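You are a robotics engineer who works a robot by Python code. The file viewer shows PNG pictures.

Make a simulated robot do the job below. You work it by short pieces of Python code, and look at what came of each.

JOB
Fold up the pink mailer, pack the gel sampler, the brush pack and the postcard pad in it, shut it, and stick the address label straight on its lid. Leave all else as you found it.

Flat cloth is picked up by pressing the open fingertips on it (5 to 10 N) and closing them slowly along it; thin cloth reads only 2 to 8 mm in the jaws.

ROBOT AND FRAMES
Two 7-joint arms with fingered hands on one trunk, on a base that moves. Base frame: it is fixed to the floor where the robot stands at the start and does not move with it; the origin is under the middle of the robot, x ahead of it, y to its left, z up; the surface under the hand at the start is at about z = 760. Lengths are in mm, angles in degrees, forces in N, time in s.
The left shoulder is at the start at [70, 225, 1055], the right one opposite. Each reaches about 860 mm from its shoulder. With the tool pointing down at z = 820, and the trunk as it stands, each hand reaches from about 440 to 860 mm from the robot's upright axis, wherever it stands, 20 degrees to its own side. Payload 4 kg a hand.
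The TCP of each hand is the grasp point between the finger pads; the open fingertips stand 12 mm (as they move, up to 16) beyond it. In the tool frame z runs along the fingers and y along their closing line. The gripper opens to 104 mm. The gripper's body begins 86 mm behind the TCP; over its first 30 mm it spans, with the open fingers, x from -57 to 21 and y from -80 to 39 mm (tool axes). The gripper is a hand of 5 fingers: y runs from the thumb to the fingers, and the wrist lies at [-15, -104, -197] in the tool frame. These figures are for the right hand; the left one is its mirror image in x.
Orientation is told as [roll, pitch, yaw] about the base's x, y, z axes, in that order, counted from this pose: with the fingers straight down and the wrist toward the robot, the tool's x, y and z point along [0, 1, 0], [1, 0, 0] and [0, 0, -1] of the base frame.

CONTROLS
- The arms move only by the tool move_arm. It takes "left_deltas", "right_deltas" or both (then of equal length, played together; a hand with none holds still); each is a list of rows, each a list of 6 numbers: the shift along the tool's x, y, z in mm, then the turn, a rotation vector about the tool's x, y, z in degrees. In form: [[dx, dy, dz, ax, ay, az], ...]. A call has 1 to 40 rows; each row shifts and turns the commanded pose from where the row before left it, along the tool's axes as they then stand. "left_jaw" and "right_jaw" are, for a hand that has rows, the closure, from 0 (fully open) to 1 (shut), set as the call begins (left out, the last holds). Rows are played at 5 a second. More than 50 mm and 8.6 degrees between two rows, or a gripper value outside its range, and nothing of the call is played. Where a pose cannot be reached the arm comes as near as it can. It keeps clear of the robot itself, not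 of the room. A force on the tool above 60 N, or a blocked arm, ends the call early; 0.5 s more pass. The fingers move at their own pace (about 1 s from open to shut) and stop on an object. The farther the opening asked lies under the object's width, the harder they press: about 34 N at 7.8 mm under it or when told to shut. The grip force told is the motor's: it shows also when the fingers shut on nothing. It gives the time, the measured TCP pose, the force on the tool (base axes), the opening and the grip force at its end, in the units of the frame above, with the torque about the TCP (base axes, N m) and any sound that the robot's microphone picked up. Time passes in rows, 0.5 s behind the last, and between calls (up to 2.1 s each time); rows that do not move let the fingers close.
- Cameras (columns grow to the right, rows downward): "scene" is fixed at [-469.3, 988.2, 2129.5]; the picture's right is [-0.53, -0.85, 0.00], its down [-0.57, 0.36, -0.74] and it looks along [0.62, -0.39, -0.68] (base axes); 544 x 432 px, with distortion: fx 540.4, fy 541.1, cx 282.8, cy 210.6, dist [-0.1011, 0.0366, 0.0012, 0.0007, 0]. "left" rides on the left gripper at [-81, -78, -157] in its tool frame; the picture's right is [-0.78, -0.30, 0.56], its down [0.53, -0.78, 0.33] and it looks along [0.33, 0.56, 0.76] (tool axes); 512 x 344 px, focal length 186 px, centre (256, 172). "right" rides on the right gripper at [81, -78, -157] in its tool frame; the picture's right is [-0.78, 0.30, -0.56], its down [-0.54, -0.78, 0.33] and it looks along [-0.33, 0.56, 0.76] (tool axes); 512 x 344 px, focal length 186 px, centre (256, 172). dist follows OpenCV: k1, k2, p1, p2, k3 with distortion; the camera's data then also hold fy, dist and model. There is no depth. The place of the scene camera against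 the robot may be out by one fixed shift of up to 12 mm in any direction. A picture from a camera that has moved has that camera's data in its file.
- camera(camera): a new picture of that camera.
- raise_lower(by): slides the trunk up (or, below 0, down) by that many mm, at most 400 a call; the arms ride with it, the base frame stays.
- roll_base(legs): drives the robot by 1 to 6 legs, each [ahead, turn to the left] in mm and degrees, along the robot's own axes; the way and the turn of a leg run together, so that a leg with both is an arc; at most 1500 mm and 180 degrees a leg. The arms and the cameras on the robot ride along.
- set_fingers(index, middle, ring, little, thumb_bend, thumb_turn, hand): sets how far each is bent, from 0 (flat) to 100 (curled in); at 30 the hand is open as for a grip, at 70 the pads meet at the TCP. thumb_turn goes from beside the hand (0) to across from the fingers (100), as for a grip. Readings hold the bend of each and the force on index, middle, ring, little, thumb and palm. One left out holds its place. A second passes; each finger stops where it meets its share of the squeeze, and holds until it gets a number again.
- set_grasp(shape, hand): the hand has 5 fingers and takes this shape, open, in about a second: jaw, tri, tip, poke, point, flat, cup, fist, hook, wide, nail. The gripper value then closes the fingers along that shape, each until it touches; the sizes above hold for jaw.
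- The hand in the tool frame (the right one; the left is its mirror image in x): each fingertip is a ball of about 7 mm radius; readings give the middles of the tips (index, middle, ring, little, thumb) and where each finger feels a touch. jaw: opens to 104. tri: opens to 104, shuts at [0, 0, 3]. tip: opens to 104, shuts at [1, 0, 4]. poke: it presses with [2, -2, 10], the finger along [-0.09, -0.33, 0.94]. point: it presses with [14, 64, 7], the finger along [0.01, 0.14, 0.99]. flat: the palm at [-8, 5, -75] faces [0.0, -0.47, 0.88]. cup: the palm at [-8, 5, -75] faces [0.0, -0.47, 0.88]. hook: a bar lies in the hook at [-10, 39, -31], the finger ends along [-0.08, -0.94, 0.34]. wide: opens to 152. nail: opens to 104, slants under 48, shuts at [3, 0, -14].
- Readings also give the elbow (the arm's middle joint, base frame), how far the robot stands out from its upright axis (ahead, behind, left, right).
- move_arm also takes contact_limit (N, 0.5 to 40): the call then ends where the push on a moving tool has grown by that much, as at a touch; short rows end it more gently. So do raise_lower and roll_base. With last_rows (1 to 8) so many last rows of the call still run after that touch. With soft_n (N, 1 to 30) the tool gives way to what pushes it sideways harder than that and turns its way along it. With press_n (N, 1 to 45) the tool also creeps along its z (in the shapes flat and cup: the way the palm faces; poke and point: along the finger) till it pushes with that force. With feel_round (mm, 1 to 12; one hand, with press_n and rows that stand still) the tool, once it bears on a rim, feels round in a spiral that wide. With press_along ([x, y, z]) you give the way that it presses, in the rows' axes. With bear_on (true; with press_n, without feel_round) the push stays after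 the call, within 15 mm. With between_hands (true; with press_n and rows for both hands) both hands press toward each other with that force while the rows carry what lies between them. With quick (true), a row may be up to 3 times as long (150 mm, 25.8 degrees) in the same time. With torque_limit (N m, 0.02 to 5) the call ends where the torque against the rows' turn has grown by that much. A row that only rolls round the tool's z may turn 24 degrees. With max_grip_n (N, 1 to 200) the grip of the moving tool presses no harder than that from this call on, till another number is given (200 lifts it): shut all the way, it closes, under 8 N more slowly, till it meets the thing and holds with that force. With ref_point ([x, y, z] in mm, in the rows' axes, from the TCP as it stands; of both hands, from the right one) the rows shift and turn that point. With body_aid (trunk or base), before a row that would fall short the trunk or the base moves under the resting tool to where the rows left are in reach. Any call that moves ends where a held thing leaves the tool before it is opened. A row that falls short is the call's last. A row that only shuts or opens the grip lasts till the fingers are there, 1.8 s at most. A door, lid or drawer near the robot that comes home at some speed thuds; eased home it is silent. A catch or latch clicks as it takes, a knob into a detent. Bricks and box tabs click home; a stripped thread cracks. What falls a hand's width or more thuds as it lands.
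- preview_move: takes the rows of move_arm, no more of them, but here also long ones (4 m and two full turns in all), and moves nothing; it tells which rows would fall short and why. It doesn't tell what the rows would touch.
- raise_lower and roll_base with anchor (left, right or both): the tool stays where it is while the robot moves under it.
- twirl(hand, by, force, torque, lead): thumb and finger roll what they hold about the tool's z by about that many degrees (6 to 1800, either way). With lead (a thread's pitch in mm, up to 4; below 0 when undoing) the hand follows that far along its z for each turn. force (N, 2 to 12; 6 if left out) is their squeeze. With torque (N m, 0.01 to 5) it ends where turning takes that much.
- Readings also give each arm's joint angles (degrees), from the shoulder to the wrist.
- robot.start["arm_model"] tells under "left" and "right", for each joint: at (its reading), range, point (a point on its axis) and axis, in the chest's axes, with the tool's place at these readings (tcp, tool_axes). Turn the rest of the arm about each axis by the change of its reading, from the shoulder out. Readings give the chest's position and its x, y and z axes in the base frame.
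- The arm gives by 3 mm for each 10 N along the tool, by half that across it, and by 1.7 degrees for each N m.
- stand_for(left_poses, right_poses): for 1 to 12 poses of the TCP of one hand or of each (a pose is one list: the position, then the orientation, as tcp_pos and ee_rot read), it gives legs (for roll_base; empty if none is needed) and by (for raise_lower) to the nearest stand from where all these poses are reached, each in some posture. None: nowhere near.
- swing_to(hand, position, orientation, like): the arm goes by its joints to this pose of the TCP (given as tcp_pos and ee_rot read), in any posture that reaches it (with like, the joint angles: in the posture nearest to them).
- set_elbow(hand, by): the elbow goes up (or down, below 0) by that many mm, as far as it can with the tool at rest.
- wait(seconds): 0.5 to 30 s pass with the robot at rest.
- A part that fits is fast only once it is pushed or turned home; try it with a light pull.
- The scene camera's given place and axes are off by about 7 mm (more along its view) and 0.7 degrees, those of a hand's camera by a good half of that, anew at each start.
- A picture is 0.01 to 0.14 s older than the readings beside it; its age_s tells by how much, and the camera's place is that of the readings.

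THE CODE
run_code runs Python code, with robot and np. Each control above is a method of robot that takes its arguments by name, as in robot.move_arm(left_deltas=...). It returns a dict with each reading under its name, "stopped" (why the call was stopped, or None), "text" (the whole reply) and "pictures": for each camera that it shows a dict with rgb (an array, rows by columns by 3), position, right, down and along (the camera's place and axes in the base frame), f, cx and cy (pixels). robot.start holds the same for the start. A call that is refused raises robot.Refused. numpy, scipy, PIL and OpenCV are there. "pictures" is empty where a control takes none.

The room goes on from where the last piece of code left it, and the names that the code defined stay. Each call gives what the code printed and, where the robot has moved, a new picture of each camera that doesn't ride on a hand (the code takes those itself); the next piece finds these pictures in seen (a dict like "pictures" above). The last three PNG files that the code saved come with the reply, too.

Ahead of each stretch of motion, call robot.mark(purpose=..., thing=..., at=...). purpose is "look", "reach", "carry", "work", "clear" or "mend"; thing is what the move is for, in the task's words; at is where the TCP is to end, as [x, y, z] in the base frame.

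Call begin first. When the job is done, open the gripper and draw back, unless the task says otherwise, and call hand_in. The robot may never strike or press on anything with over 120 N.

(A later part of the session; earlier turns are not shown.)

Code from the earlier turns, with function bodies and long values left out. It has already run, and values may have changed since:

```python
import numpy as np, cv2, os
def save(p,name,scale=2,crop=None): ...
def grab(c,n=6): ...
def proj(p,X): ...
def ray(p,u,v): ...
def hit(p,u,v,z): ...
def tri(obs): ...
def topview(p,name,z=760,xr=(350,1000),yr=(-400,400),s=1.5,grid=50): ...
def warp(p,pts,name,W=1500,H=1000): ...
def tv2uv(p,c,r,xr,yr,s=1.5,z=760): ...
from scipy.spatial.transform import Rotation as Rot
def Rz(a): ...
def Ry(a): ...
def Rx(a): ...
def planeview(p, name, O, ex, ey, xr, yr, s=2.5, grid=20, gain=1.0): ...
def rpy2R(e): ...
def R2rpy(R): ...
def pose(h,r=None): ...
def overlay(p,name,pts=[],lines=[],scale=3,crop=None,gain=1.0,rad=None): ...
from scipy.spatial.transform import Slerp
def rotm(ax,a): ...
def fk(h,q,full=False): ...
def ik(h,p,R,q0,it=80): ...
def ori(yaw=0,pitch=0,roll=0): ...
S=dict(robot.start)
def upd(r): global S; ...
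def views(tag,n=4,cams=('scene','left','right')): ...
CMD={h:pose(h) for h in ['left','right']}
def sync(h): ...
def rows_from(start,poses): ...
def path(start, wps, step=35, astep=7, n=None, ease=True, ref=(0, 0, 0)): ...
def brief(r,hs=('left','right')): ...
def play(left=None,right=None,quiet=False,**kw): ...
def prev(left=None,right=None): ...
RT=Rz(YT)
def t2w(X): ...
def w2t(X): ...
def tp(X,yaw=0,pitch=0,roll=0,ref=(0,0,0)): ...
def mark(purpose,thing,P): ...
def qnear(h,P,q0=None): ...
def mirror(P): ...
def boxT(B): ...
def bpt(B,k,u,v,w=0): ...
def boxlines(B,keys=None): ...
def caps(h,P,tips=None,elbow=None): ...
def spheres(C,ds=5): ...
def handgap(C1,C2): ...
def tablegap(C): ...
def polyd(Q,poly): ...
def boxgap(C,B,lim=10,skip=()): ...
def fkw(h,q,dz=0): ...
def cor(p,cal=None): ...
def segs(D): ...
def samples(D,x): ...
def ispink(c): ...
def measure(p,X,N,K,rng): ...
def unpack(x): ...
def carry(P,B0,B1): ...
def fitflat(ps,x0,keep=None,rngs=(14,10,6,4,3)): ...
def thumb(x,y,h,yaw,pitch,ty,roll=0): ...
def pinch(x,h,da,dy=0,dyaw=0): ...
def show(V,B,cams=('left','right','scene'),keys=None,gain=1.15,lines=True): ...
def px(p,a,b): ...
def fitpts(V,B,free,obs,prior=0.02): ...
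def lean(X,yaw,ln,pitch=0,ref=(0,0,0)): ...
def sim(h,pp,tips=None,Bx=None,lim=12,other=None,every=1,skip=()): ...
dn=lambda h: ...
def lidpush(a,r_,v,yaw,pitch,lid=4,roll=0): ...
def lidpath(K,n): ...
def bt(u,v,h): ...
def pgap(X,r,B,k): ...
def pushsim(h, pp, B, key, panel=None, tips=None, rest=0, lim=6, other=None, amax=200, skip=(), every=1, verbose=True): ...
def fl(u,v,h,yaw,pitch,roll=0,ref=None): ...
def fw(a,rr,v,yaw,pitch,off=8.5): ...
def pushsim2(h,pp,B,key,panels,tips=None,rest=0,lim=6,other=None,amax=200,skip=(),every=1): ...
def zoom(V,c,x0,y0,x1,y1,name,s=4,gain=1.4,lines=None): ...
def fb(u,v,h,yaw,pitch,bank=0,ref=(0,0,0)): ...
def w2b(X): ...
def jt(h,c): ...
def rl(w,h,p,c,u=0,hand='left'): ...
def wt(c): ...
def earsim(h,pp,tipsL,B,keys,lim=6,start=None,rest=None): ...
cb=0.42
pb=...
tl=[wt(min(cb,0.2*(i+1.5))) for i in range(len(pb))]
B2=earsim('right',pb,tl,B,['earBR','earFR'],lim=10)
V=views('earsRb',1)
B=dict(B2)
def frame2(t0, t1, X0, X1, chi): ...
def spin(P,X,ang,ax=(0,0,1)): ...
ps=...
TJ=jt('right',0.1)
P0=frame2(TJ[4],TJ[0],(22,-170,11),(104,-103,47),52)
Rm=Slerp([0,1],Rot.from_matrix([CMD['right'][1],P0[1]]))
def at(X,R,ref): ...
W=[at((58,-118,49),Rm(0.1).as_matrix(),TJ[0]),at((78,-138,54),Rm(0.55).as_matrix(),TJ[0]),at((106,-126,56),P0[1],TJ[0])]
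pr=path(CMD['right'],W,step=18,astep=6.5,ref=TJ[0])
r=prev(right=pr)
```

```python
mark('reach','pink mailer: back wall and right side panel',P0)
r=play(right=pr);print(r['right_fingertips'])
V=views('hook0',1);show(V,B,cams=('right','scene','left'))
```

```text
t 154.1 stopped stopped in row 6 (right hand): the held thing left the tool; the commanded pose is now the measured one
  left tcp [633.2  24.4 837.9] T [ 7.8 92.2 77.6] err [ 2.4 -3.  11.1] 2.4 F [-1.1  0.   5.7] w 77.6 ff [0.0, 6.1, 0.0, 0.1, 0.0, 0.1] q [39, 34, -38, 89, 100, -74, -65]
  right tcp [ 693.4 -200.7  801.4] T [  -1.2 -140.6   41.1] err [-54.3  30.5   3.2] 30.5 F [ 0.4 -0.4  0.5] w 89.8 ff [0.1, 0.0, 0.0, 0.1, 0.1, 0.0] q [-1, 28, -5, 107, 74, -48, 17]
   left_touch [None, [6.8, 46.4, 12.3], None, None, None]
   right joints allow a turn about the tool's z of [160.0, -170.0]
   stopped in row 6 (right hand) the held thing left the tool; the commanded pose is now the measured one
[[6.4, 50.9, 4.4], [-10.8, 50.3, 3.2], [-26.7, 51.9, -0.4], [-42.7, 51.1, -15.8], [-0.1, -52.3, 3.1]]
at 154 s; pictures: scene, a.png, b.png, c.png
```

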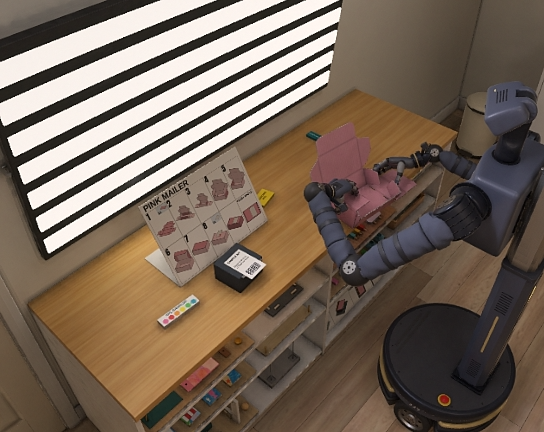

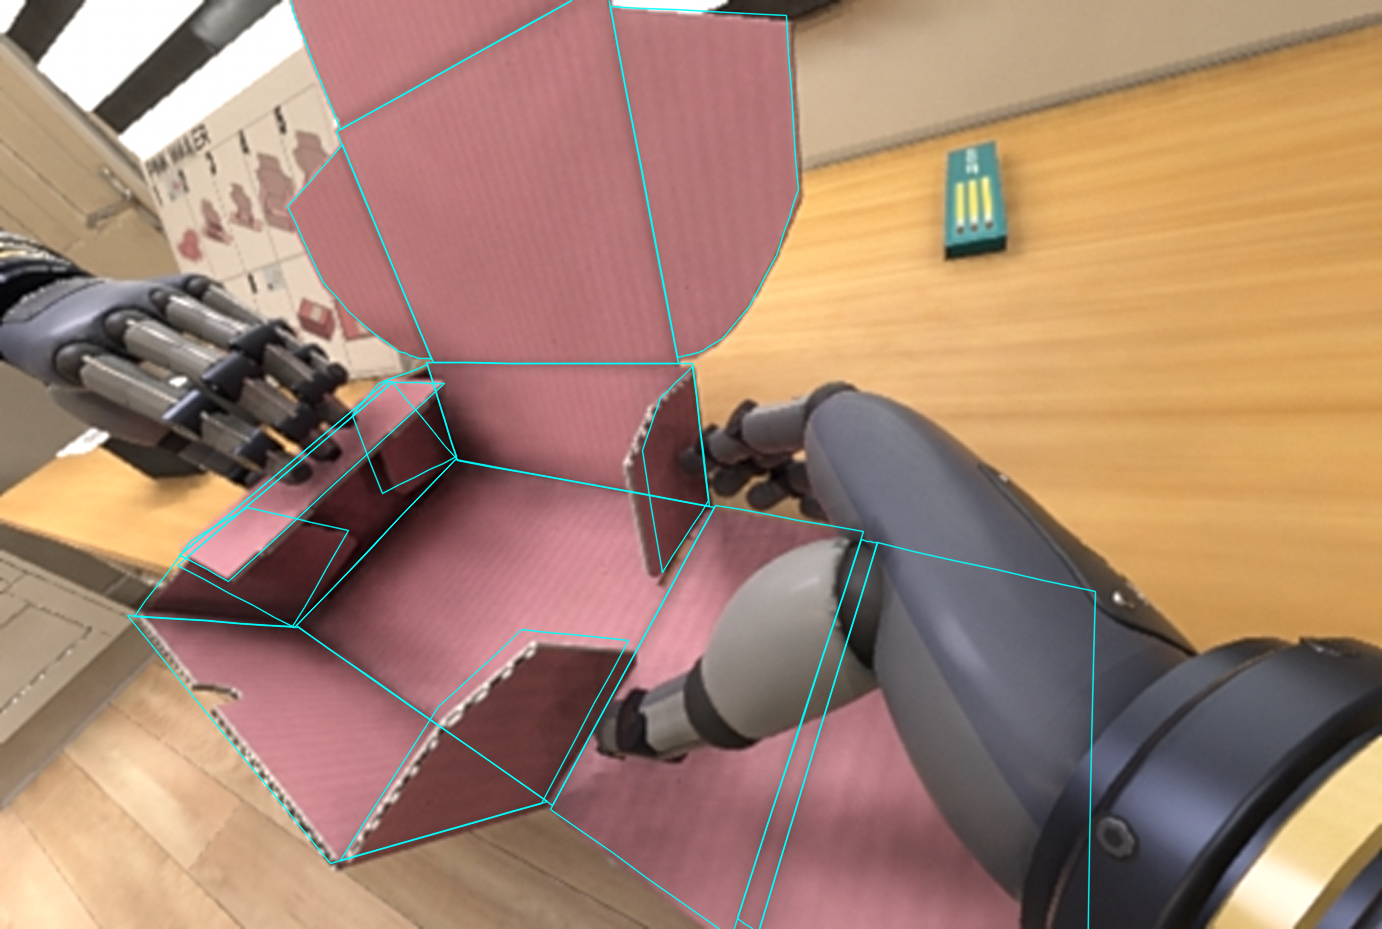

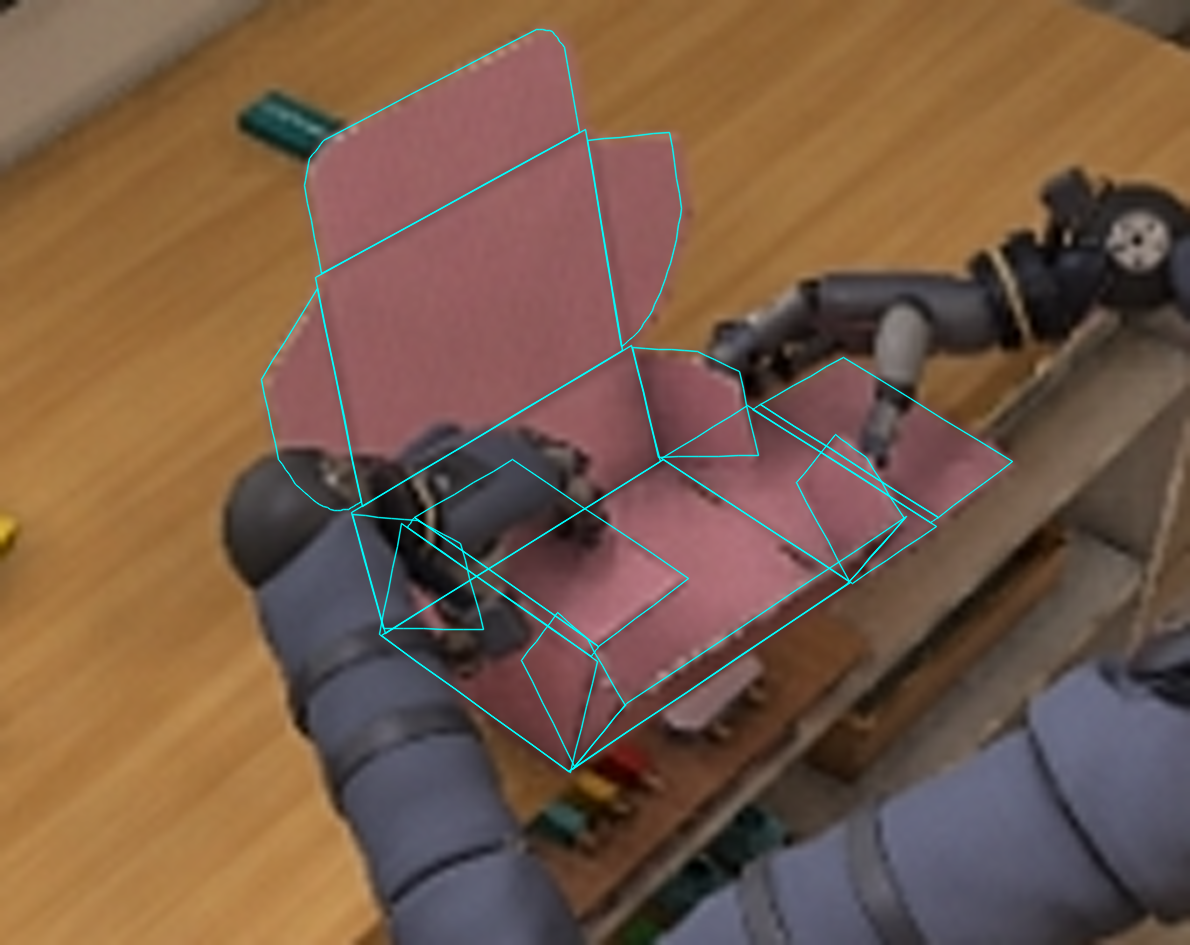

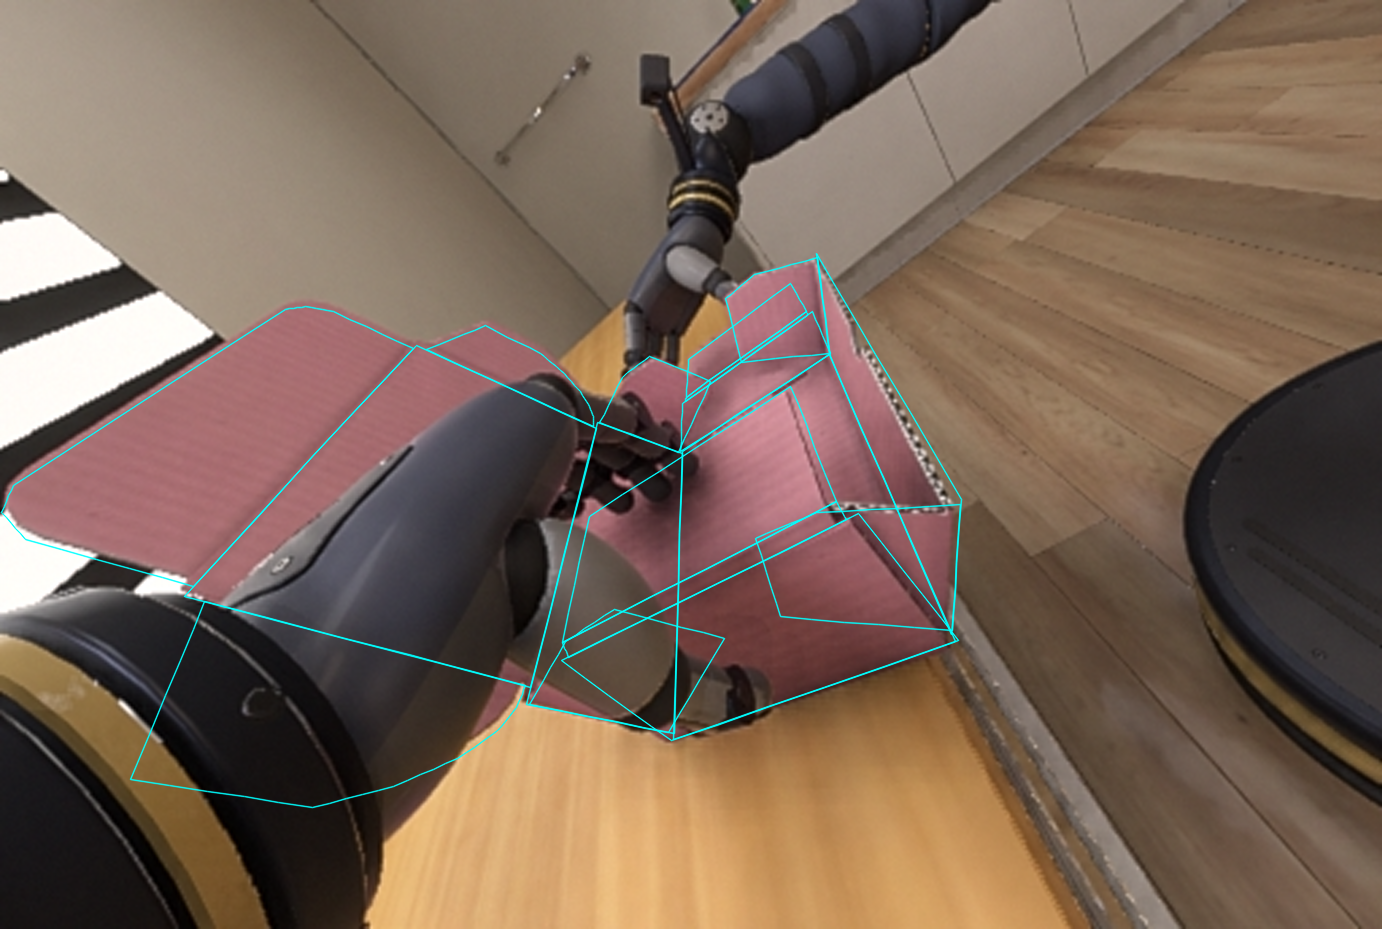

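```python
B.update(earFR=72,earBR=75)
TJ=np.array(S['right_fingertips'],float)
P0=frame2(TJ[4],TJ[0],(24,-164,10),(103,-102,46),52)
print([np.round(w2b(P0[0]+P0[1]@t)).tolist() for t in TJ]);Ix=w2b(P0[0]+P0[1]@TJ[0])
Rm=Slerp([0,1],Rot.from_matrix([CMD['right'][1],P0[1]]))
W=[at((80,-138,54),Rm(0.45).as_matrix(),TJ[0]),at((Ix[0]+4,-124,55),P0[1],TJ[0]),at((Ix[0]+3,Ix[1],Ix[2]+5),P0[1],TJ[0])]
pr=path(CMD['right'],W,step=16,astep=6.5,ref=TJ[0])
pr+=[(P0[0]+[0,0,dz],P0[1]) for dz in (0,-4,-8,-10)]
sim('right',pr,TJ,B,lim=6)
```

```text
[[101.0, -104.0, 45.0], [110.0, -111.0, 32.0], [121.0, -119.0, 23.0], [134.0, -137.0, 19.0], [24.0, -164.0, 10.0]]
0 [   2 -146   42] [  0  29  -5 105  78 -49  14] e0 tab 11.2 f3 earBR/f0:1.2 
1 [   8 -156   42] [  2  30  -5 101  84 -51   6] e0 tab 14 f3  
2 [  16 -164   43] [  6  31  -5  96  90 -55  -2] e0 tab 16.7 f3  
3 [  26 -170   41] [ 10  30  -5  90  94 -59 -10] e0 tab 18.3 f3  
4 [  38 -172   40] [ 15  29  -6  83  97 -64 -17] e0 tab 18.5 thumb  
5 [  50 -170   38] [ 20  28  -8  77  99 -69 -24] e0 tab 14.9 thumb  
6 [  55 -164   37] [ 22  27  -8  73  99 -71 -27] e0 tab 12.4 thumb back/f0:5.6 earBR/f0:5.4 
7 [  56 -154   34] [ 22  26  -9  74  98 -70 -27] e0 tab 9.6 thumb back/f0:1.9 earBR/f0:2.7 wingR/f0p:3.4 wingR/f0:4.8 
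8 [  56 -148   32] [ 22  25  -9  74  98 -69 -27] e0 tab 7.8 thumb back/f0:1.4 earBR/f0:2 wingR/f0p:1.4 wingR/f0:3.3 sideR/thumb:5.8 
9 [  53 -147   27] [ 21  25  -9  74  98 -69 -28] e0 tab 2.8 thumb back/f0:0.8 earBR/f0:1.4 wingR/f0p:4.3 sideR/thumb:0.8 
10 [  53 -147   23] [ 21  25  -9  73  98 -69 -28] e0 tab -1.2 thumb back/f0:2.5 earBR/f0:3.1 sideR/thumb:-3.2 
11 [  53 -147   19] [ 21  24  -9  73  98 -69 -29] e0 tab -5.2 thumb back/f0:4.1 earBR/f0:4.8 sideR/thumb:-7.2 
12 [  53 -147   17] [ 21  24  -9  72  98 -69 -30] e0 tab -7.2 thumb back/f0:5 earBR/f0:5.6 sideR/thumb:-7.2
at 154 s; pictures: none, as the robot has not moved
```

```python
du=RT@Rz(B['yaw'])@[2.5,0,0]
P0=(P0[0]+du,P0[1]);pr=[(p+du*min(1,i/5),R) for i,(p,R) in enumerate(pr)]
mark('reach','pink mailer: back wall and right side panel',P0)
r=play(right=pr);print(r['right_fingertips']);P=pose('right');print([np.round(w2b(P[0]+P[1]@np.array(t)),1).tolist() for t in r['right_fingertips']])
V=views('hook1',1);show(V,B,cams=('right','scene','left'))
```

```text
t 157.4 stopped None
  left tcp [634.9  25.1 836.5] T [ 9.6 92.4 76.2] err [ 4.2 -2.9  9.7] 2.0 F [-0.4  0.4  4.2] w 77.5 ff [0.0, 3.6, 0.0, 0.1, 0.1, 0.0] q [39, 34, -38, 89, 100, -74, -64]
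  right tcp [ 752.1 -190.5  784.6] T [  57.9 -148.2   24.3] err [ 2.4 -0.7  6.9] 0.6 F [ 1.1 -2.2 11.3] w 86.4 ff [0.0, 0.0, 0.1, 0.0, 11.6, 0.0] q [23, 25, -10, 71, 98, -70, -28]
   left_touch [None, [6.8, 47.5, 12.1], None, None, None]
   right_touch [None, None, None, None, [1.2, -55.9, 10.4]]
   right joints allow a turn about the tool's z of [170.0, -50.0]
[[5.1, 51.7, 4.0], [-10.8, 50.3, 3.2], [-26.7, 51.9, -0.4], [-42.8, 51.8, -16.4], [5.9, -50.7, 3.0]]
[[107.1, -104.5, 40.9], [114.8, -111.5, 28.7], [125.7, -119.0, 19.1], [139.4, -136.8, 15.9], [27.0, -161.6, 12.4]]
at 157 s; pictures: scene, a.png, b.png, c.png
```

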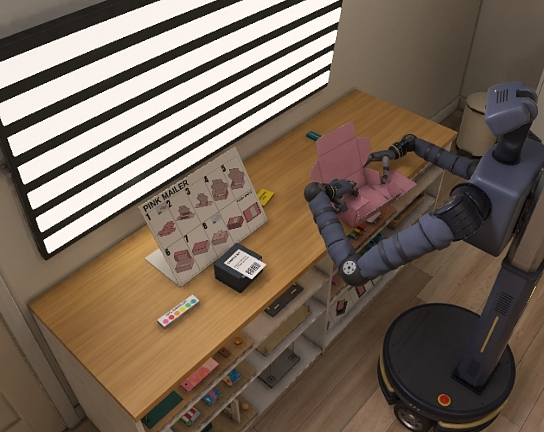

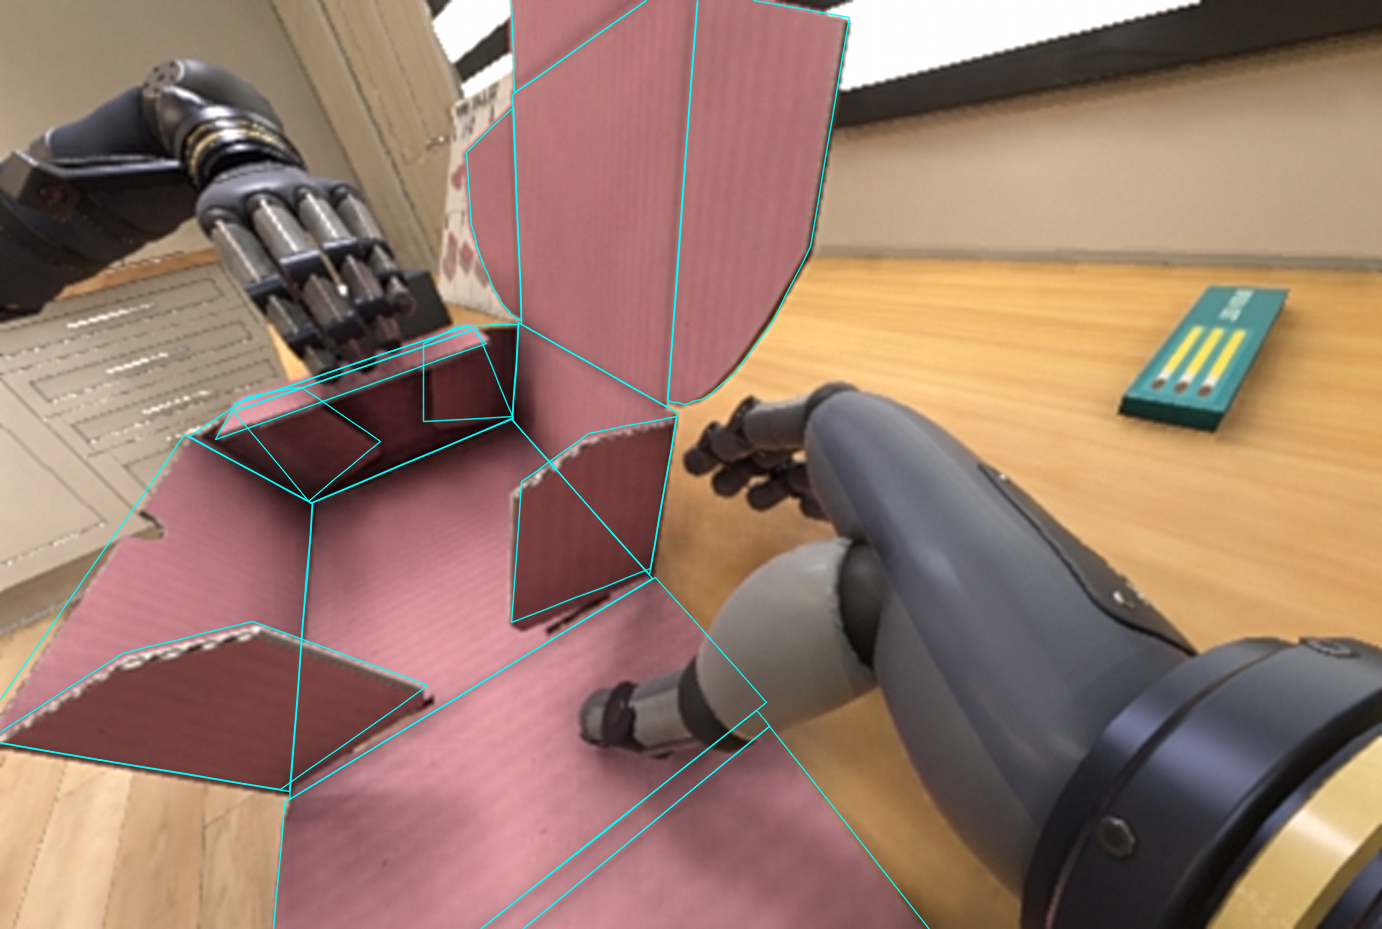

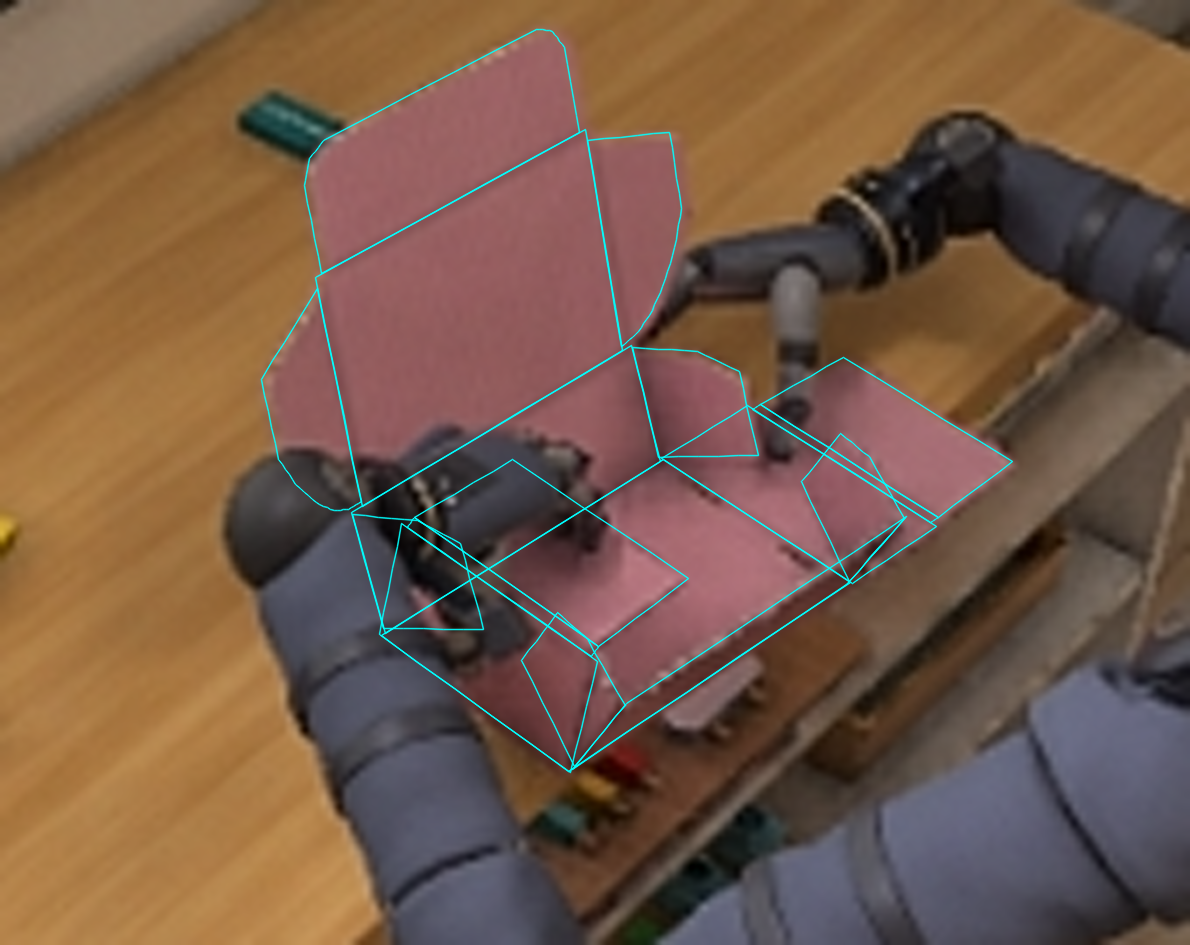

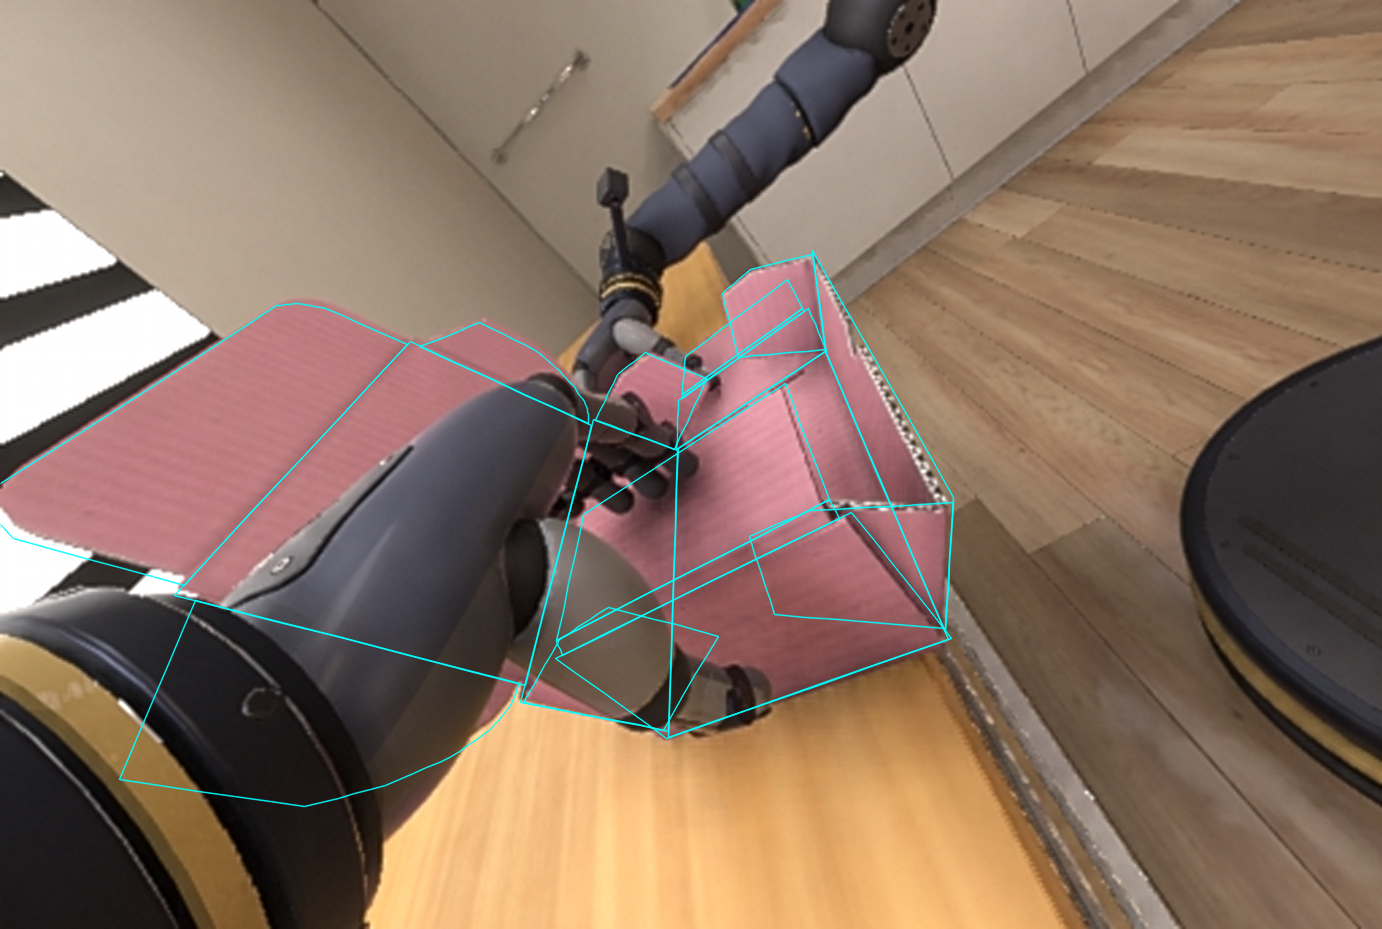

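```python
B=fitpts(V,B,['x','y','yaw','front','back'],[('right','base',-69,-112.7,290,797),('right','base',69,-112.7,655,579),('right','back',141.4,-109.8,675,417),('right','front',-142.4,109.8,187,434),('right','wingR',248,-165,850,17),('left','base',-69,112.7,947,638),('left','front',-142.4,109.8,945,503),('scene','lid',275.5,-102,590,130),('scene','base',-69,112.7,566,772)])
Pl=pose('left');CMD['left']=(Pl[0]-[0,0,2.3],Pl[1])
TL=jt('left',0.25);RING=TL[2];THL=TL[4]
TR=np.array(S['right_fingertips'],float);Pm=pose('right');Xt=Pm[0]+Pm[1]@np.array([1.2,-55.9,10.4])
off=CMD['right'][0]-Pm[0]
def hookpose(a,tilt,dz):
    d=Pm[1]@(TR[0]-TR[4]);d[2]=0;ax=np.cross(d/np.linalg.norm(d),[0,0,1.])
    Q=spin(spin(Pm,Xt,tilt,ax),Xt,a);return Q
for a,tl_ in [(4,2),(8,3),(12,4),(16,5),(20,5),(22,5)]:
    Q=hookpose(a,tl_,0);C=caps('right',Q,TR);Xs,rr,nn=spheres(C,3);b=B['back']
    while pgap(Xs,rr,dict(B,back=b),'back')[0]<0 and b<100: b+=1
    print(a,'back',round(b),np.round(w2b(Q[0]+Q[1]@TR[0])),boxgap(C,dict(B,back=b),7))
W=[fb(12,68,100,-78,-14,0,RING),fb(0,70,102,-50,-4,0,RING),fb(-17,70,103,-23,-6,0,RING),fb(-110,72,62,-15,-25,0,THL),fb(-83,70,57,-15,-24,0,THL)]
pl=path(CMD['left'],W,step=16,astep=7,ref=RING)
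sim('left',pl,TL,dict(B,sideL=92,rollL=72,back=88,earFL=90,earBL=90),lim=9)
r=prev(left=pl)
```

```text
{'x': 6.7, 'y': -2.1, 'yaw': -7.9, 'front': 68.0, 'back': 64.8} res [-0.4, 0.4, -1.0, -0.2, 0.9, -1.7, 0.5, -1.0, -0.1, -0.3, -0.3, 0.8, 0.3, -1.2, -0.6, -0.2, 0.1, -0.2]
4 back 65 [102. -99.  44.] back/f0:2.2 earBR/f0:3 wingR/f0p:3.3 wingR/f0:5.6 sideR/thumb:3.3
8 back 69 [ 97. -94.  46.] back/f0:0.8 earBR/f0:3 wingR/f0p:3.8 wingR/f0:6.1 sideR/thumb:3.4
12 back 75 [ 92. -90.  48.] back/f0:0.6 earBR/f0:5.7 sideR/thumb:3.4
16 back 82 [ 86. -86.  50.] back/f0:0.9 sideR/thumb:3.4
20 back 88 [ 81. -82.  50.] back/f0:0.6 sideR/thumb:3.4
22 back 91 [ 78. -80.  50.] back/f0:0.3 sideR/thumb:3.4
0 [ 7 97 78] [ 39  35 -39  91  99 -73 -62] e0 tab 52.5 thumb innerL/f2:-7.1 innerL/f1:-7 innerL/f0:-6.9 innerL/f3:8.4 
1 [  1 105  85] [ 40  38 -40  96  96 -71 -55] e0 tab 62.6 thumb innerL/f0:-7.8 innerL/f1:-7.7 innerL/f2:-2.9 
2 [ -7 106  90] [ 41  40 -42 101  91 -69 -45] e0 tab 69.8 thumb innerL/f0:-5.9 innerL/f1:-5.5 innerL/f2:-0.4 
3 [-14 104  92] [ 41  42 -43 106  85 -66 -35] e0 tab 73.9 thumb innerL/f0:-5.8 innerL/f1:-5.1 innerL/f2:0.3 
4 [-20 101  94] [ 41  43 -45 111  79 -64 -25] e0 tab 77.7 thumb innerL/f0:-6.1 innerL/f1:-5 innerL/f2:0.8 
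5 [-25  97  96] [ 42  44 -47 114  72 -64 -14] e0 tab 81.6 thumb innerL/f0:-6.6 innerL/f1:-5 innerL/f2:1.1 
6 [-30  94  98] [ 43  44 -49 118  65 -66  -3] e0 tab 86.2 thumb innerL/f0:-7.2 innerL/f1:-5.1 innerL/f2:1.5 
7 [-36  89  99] [ 43  43 -50 121  58 -67   7] e0 tab 89.4 thumb innerL/f0:-7.7 innerL/f1:-5.1 innerL/f2:1.8 
8 [-42  85  98] [ 42  43 -51 125  51 -69  17] e0 tab 91.1 f1 innerL/f0:-8.2 innerL/f1:-5.3 innerL/f2:2.1 
9 [-48  79  98] [ 41  42 -53 127  44 -72  26] e0 tab 91.3 f1 innerL/f0:-7.8 innerL/f1:-5.5 innerL/f2:2.2 
10 [-52  74  98] [ 41  40 -54 130  37 -76  35] e0 tab 91.5 f1 innerL/f0:-7.4 innerL/f1:-5.6 innerL/f2:2.4 
11 [-55  69  97] [ 40  39 -56 132  30 -78  42] e0 tab 91.7 f1 innerL/f0:-7.3 innerL/f1:-5.5 innerL/f2:2.7 
12 [-56  69  93] [ 36  41 -57 134  20 -74  46] e0 tab 91.9 f1 innerL/f0:-7.7 innerL/f1:-5 innerL/f2:3.4 
13 [-56  69  89] [ 31  42 -58 136  10 -71  49] e0 tab 85.6 thumb front/thumb:8.1 innerL/f0:-7.9 innerL/f1:-4 innerL/f2:4.4 
14 [-54  68  85] [ 26  42 -58 136  -1 -67  53] e0 tab 77.7 thumb front/thumb:6.5 innerL/f0:-7.1 innerL/f1:-3.2 innerL/f2:5.2 
15 [-48  67  83] [ 26  41 -58 135  -2 -66  53] e0 tab 71.7 thumb front/thumb:0.7 innerL/f0:-8 innerL/f1:-4.6 innerL/f2:3.8 
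16 [-35  64  80] [ 27  40 -58 132   0 -65  52] e0 tab 61.9 thumb front/thumb:-6.1 innerL/f1:-8 innerL/f0:-7.7 innerL/f2:0.4 
17 [-27  62  78] [ 28  39 -58 130   1 -65  52] e0 tab 56.9 thumb front/thumb:0.4 innerL/f0:-6.7 innerL/f1:-6.4 innerL/f2:-1.6 
preview 18 rows: every row is in reach
left fingertips at the last pose, as now bent (base frame): [[649.0, -25.0, 855.0], [651.0, -8.0, 855.0], [652.0, 8.0, 859.0], [648.0, 25.0, 874.0], [565.0, -10.0, 819.0]]
at 157 s; pictures: scene
```

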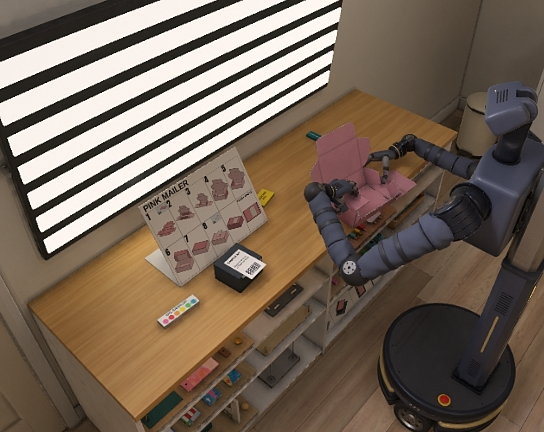

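```python
W=[fb(12,70,106,-78,-15,0,RING),fb(0,72,110,-52,-8,0,RING),fb(-18,72,111,-28,-10,0,RING),fb(-111,78,64,-22,-29,0,THL),fb(-84,76,57,-22,-30,0,THL)]
pl=path(CMD['left'],W,step=15,astep=7,ref=RING)
sim('left',pl,TL,dict(B,sideL=92,rollL=68,back=88,earFL=90,earBL=90),lim=9,skip=('innerL',),every=2)
d=Pm[1]@(TR[0]-TR[4]);d[2]=0;axT=np.cross(d/np.linalg.norm(d),[0,0,1.])
Pc=CMD['right']
pr=[]
for f,dz in [(0,-2),(0.03,-4),(0.15,-4.5),(0.35,-4.5),(0.55,-4.5),(0.75,-4.5),(0.92,-4.5),(1,-4.5)]:
    Q=spin(spin(Pc,Xt,5*f,axT),Xt,19.5*f);pr.append((Q[0]+[0,0,dz],Q[1]))
r=prev(left=pl,right=pr)
```

```text
0 [ 7 97 78] [ 39  35 -39  90  99 -73 -62] e0 tab 52.7 thumb  
2 [ -3 109  94] [ 41  40 -40  99  94 -70 -49] e0 tab 72.6 thumb  
4 [-18 103  99] [ 40  44 -43 110  82 -63 -29] e0 tab 80.6 thumb  
6 [-30  96 103] [ 40  45 -46 119  67 -63  -6] e0 tab 88.2 thumb  
8 [-44  87 103] [ 38  45 -48 127  50 -65  15] e0 tab 93.7 thumb  
10 [-55  76 103] [ 35  41 -50 132  33 -73  33] e0 tab 99.7 f1  
12 [-59  73  94] [ 24  44 -50 136  14 -61  40] e0 tab 87.1 thumb front/thumb:9 
14 [-52  69  87] [ 16  43 -49 135   1 -52  44] e0 tab 72.6 thumb front/thumb:1.5 
16 [-32  65  82] [ 18  41 -49 131   2 -50  43] e0 tab 57 thumb front/thumb:-0.5 
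preview 17 rows: every row is in reach
left fingertips at the last pose, as now bent (base frame): [[641.0, -28.0, 864.0], [644.0, -12.0, 864.0], [647.0, 4.0, 868.0], [644.0, 21.0, 881.0], [562.0, -5.0, 819.0]]
right fingertips at the last pose, as now bent (base frame): [[750.0, -135.0, 800.0], [762.0, -135.0, 788.0], [775.0, -136.0, 778.0], [796.0, -145.0, 775.0], [710.0, -221.0, 762.0]]
at 157 s; pictures: scene
```

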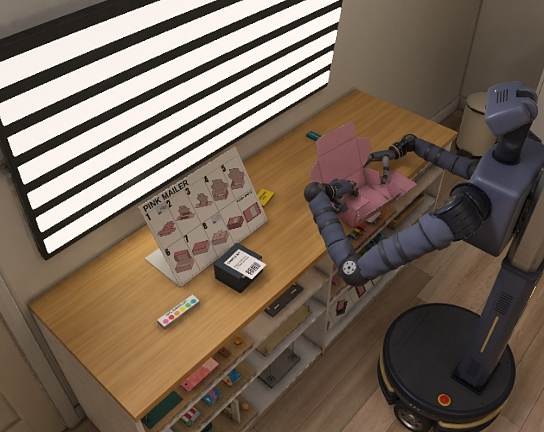

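```python
mark('work','pink mailer: hold front and back walls upright',pl[-1])
r=play(left=pl,right=pr)
for h in ('left','right'):
    P=pose(h);print([np.round(w2b(P[0]+P[1]@np.array(t)),1).tolist() for t in r[h+'_fingertips']])
V=views('upright',1);B.update(back=87,front=87,sideL=90,rollL=70,earFL=90,earBL=90);show(V,B,cams=('right','scene','left'))
```

```text
t 161.3 stopped None
  left tcp [599.8 -13.2 844.6] T [-35.2  66.2  84.3] err [-3.4  1.2  1.9] 0.4 F [-0.7  0.5  0.9] w 78.3 ff [0.1, 0.6, 0.0, 0.0, 1.0, 0.1] q [13, 37, -42, 131, 5, -52, 34]
  right tcp [ 738.6 -177.3  789.1] T [  48.9 -131.6   28.8] err [ 2.8  1.9 11.6] 1.7 F [-1.1  0.5 22.6] w 87.9 ff [0.3, 0.0, 0.0, 0.0, 22.1, 0.0] q [36, 20, -15, 51, 102, -88, -44]
   left_touch [None, [7.9, 47.9, 12.6], None, None, [2.2, -42.2, 5.2]]
   right_touch [None, None, None, None, [-0.1, -57.9, 10.2]]
   left joints allow a turn about the tool's z of [300.0, -70.0]
   right joints allow a turn about the tool's z of [170.0, -20.0]
[[-13.7, 41.3, 104.2], [-6.9, 57.0, 103.6], [-2.6, 71.2, 107.3], [-3.3, 89.9, 121.4], [-88.9, 76.5, 57.6]]
[[82.2, -80.0, 48.7], [92.2, -83.3, 36.7], [105.3, -86.2, 27.2], [124.2, -98.3, 23.9], [26.3, -159.4, 11.8]]
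at 161 s; pictures: scene, a.png, b.png, c.png
```

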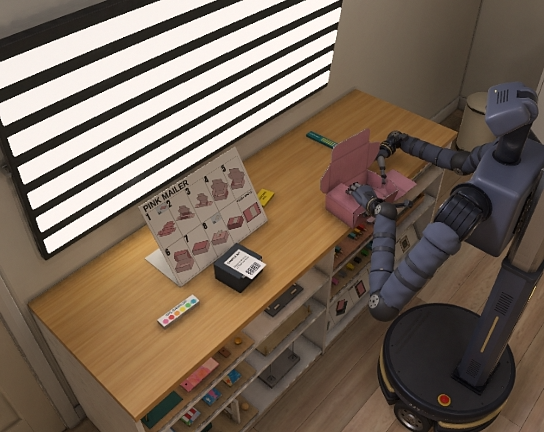

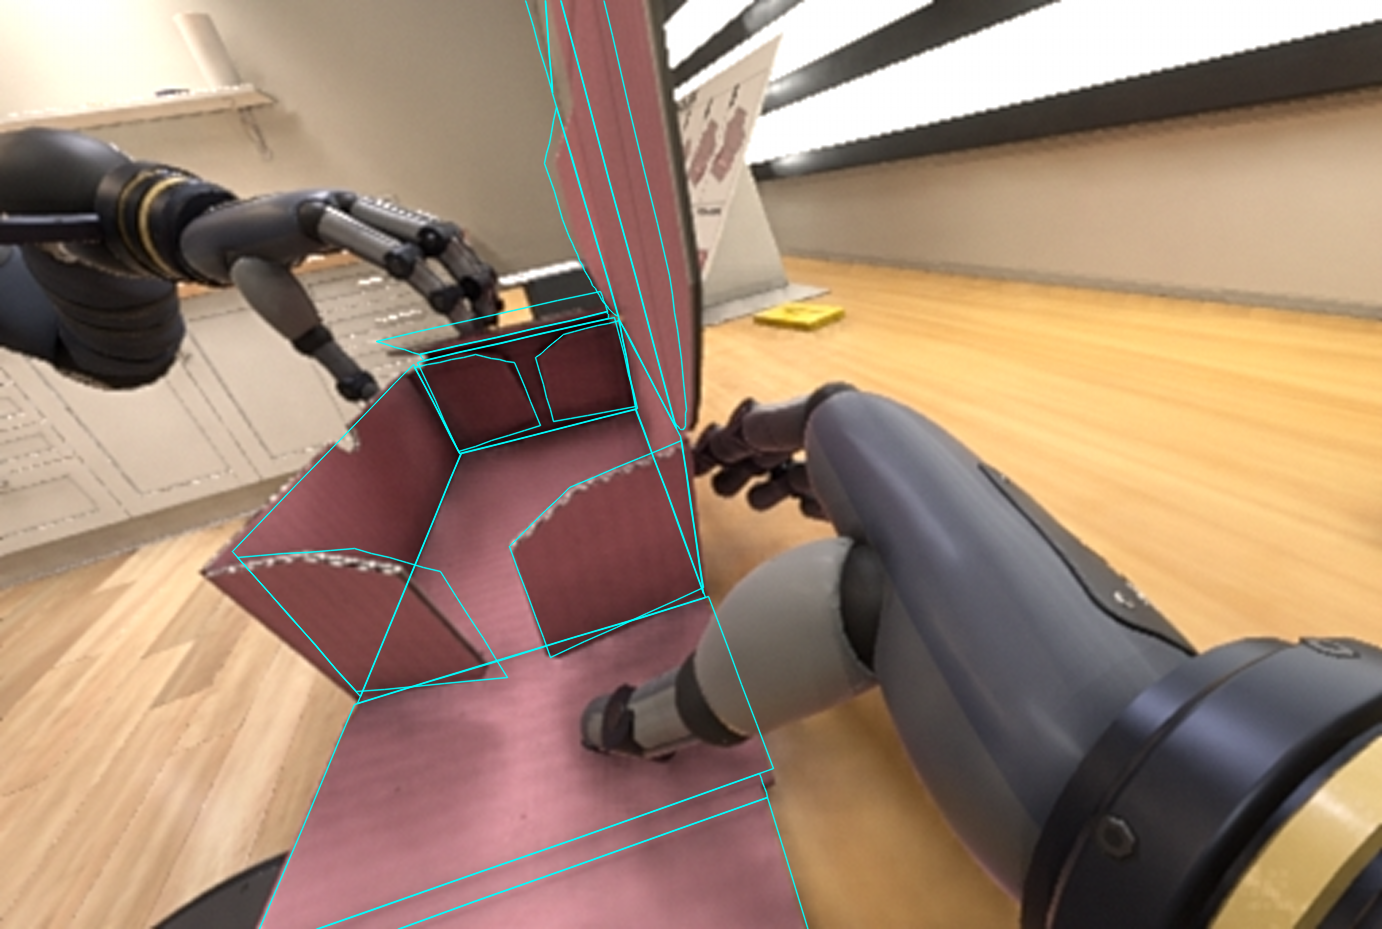

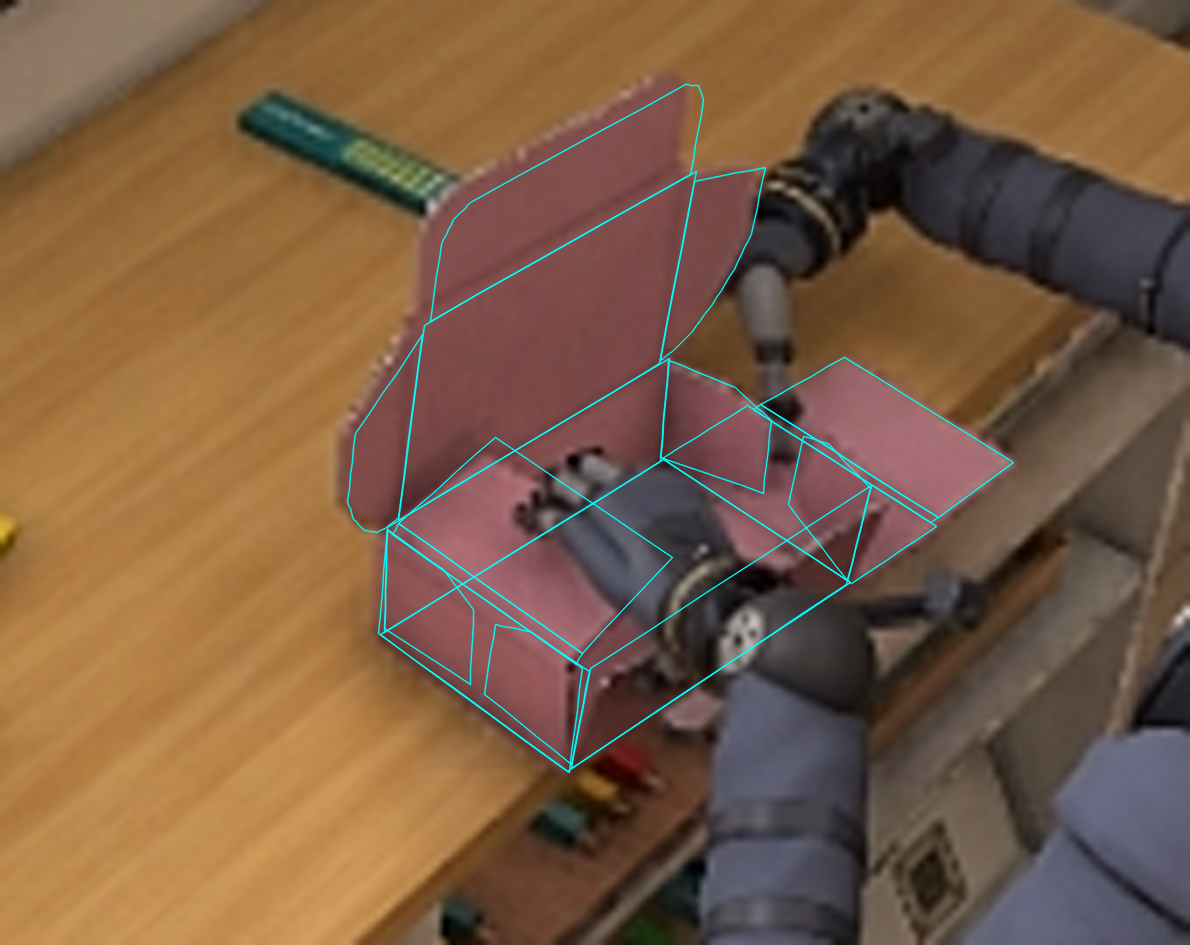

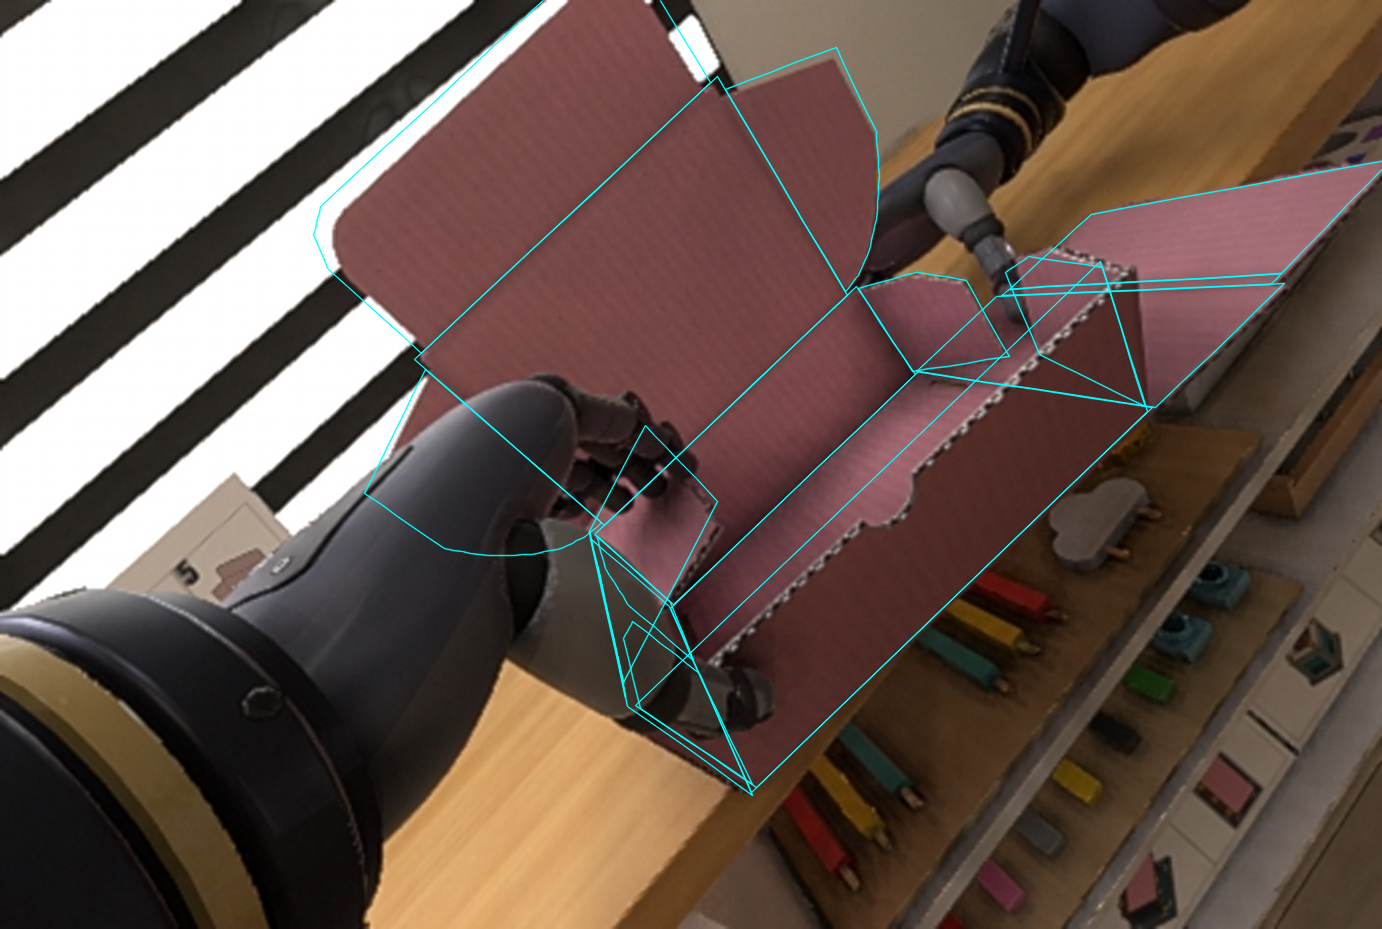

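```python
B=fitpts(V,B,['x','y','yaw','front','back','sideL','rollL','lid'],[('right','base',-69,-112.7,358,702),('right','front',-142.4,-109.8,205,571),('right','back',141.4,-109.8,686,443),('right','innerL',-63,263.5,388,350),('left','base',-69,112.7,750,796),('left','base',-69,-112.7,1150,408),('left','front',-142.4,-109.8,1128,272),('left','innerL',-63,263.5,720,529),('left','lid',275.5,-102,713,90),('left','wingR',248,-165,834,57),('scene','sideL',-70.3,186,568,668),('scene','innerL',63,263.5,495,455),('scene','base',-69,112.7,566,772)])
sync('left')
W=[fb(-80,76,57,-22,-28,0,THL),fb(-79.5,74,55,-22,-17,0,THL),fb(-80,73,53,-22,-6,0,THL)]
pl=path(CMD['left'],W,step=6,astep=4,ref=THL,ease=False)
out=pushsim2('left',pl,dict(B,sideL=87,front=88,back=88),'rollL',['innerL'],TL,lim=8,rest=60)
print([np.round(w2b(pl[-1][0]+pl[-1][1]@t)).tolist() for t in TL])
```

```text
{'x': 6.8, 'y': -1.4, 'yaw': -8.0, 'front': 79.8, 'back': 85.2, 'sideL': 84.2, 'rollL': 82.5, 'lid': 4.7} res [-0.2, -0.4, -0.4, -4.1, -0.1, -3.1, -0.7, 1.0, -0.3, -1.2, 0.3, 0.1, 0.1, -3.4, -0.2, -0.2, -1.1, -1.9, -2.6, -0.8, 0.3, 1.1, -1.3, -0.2, -0.1, -0.1]
0 rollL 84 f0 innerL [ -8 268] d1 | [ 14  37 -42 130   7 -52  34] e0 tab 56.7 thumb front/thumb:1.9 
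1 rollL 86 f0 innerL [ -5 267] d0 | [ 16  36 -43 129   8 -54  33] e0 tab 54.9 thumb front/thumb:-0.2 
2 rollL 92 f1 innerL [  4 252] d1 | [ 19  35 -44 129  12 -58  32] e0 tab 54.2 thumb front/thumb:-0.5 
3 rollL 97 f1 innerL [  6 252] d0 | [ 22  35 -45 127  15 -62  32] e0 tab 53.7 thumb front/thumb:-0.6 
4 rollL 102 f1 innerL [  8 253] d0 | [ 24  34 -46 126  18 -66  31] e0 tab 53.2 thumb front/thumb:-0.5 
5 rollL 108 f1 innerL [  9 254] d1 | [ 27  33 -47 125  21 -70  31] e0 tab 52.7 thumb front/thumb:-0.4 
6 rollL 114 f2 innerL [ 16 239] d0 | [ 30  32 -48 123  23 -73  31] e0 tab 52.2 thumb front/thumb:-0.3 
7 rollL 121 f2 innerL [ 17 241] d1 | [ 33  31 -50 121  26 -76  31] e0 tab 51.7 thumb front/thumb:-0.9 
[[4.0, 33.0, 62.0], [10.0, 48.0, 61.0], [17.0, 64.0, 65.0], [19.0, 79.0, 82.0], [-80.0, 73.0, 53.0]]
at 161 s; pictures: none, as the robot has not moved
```

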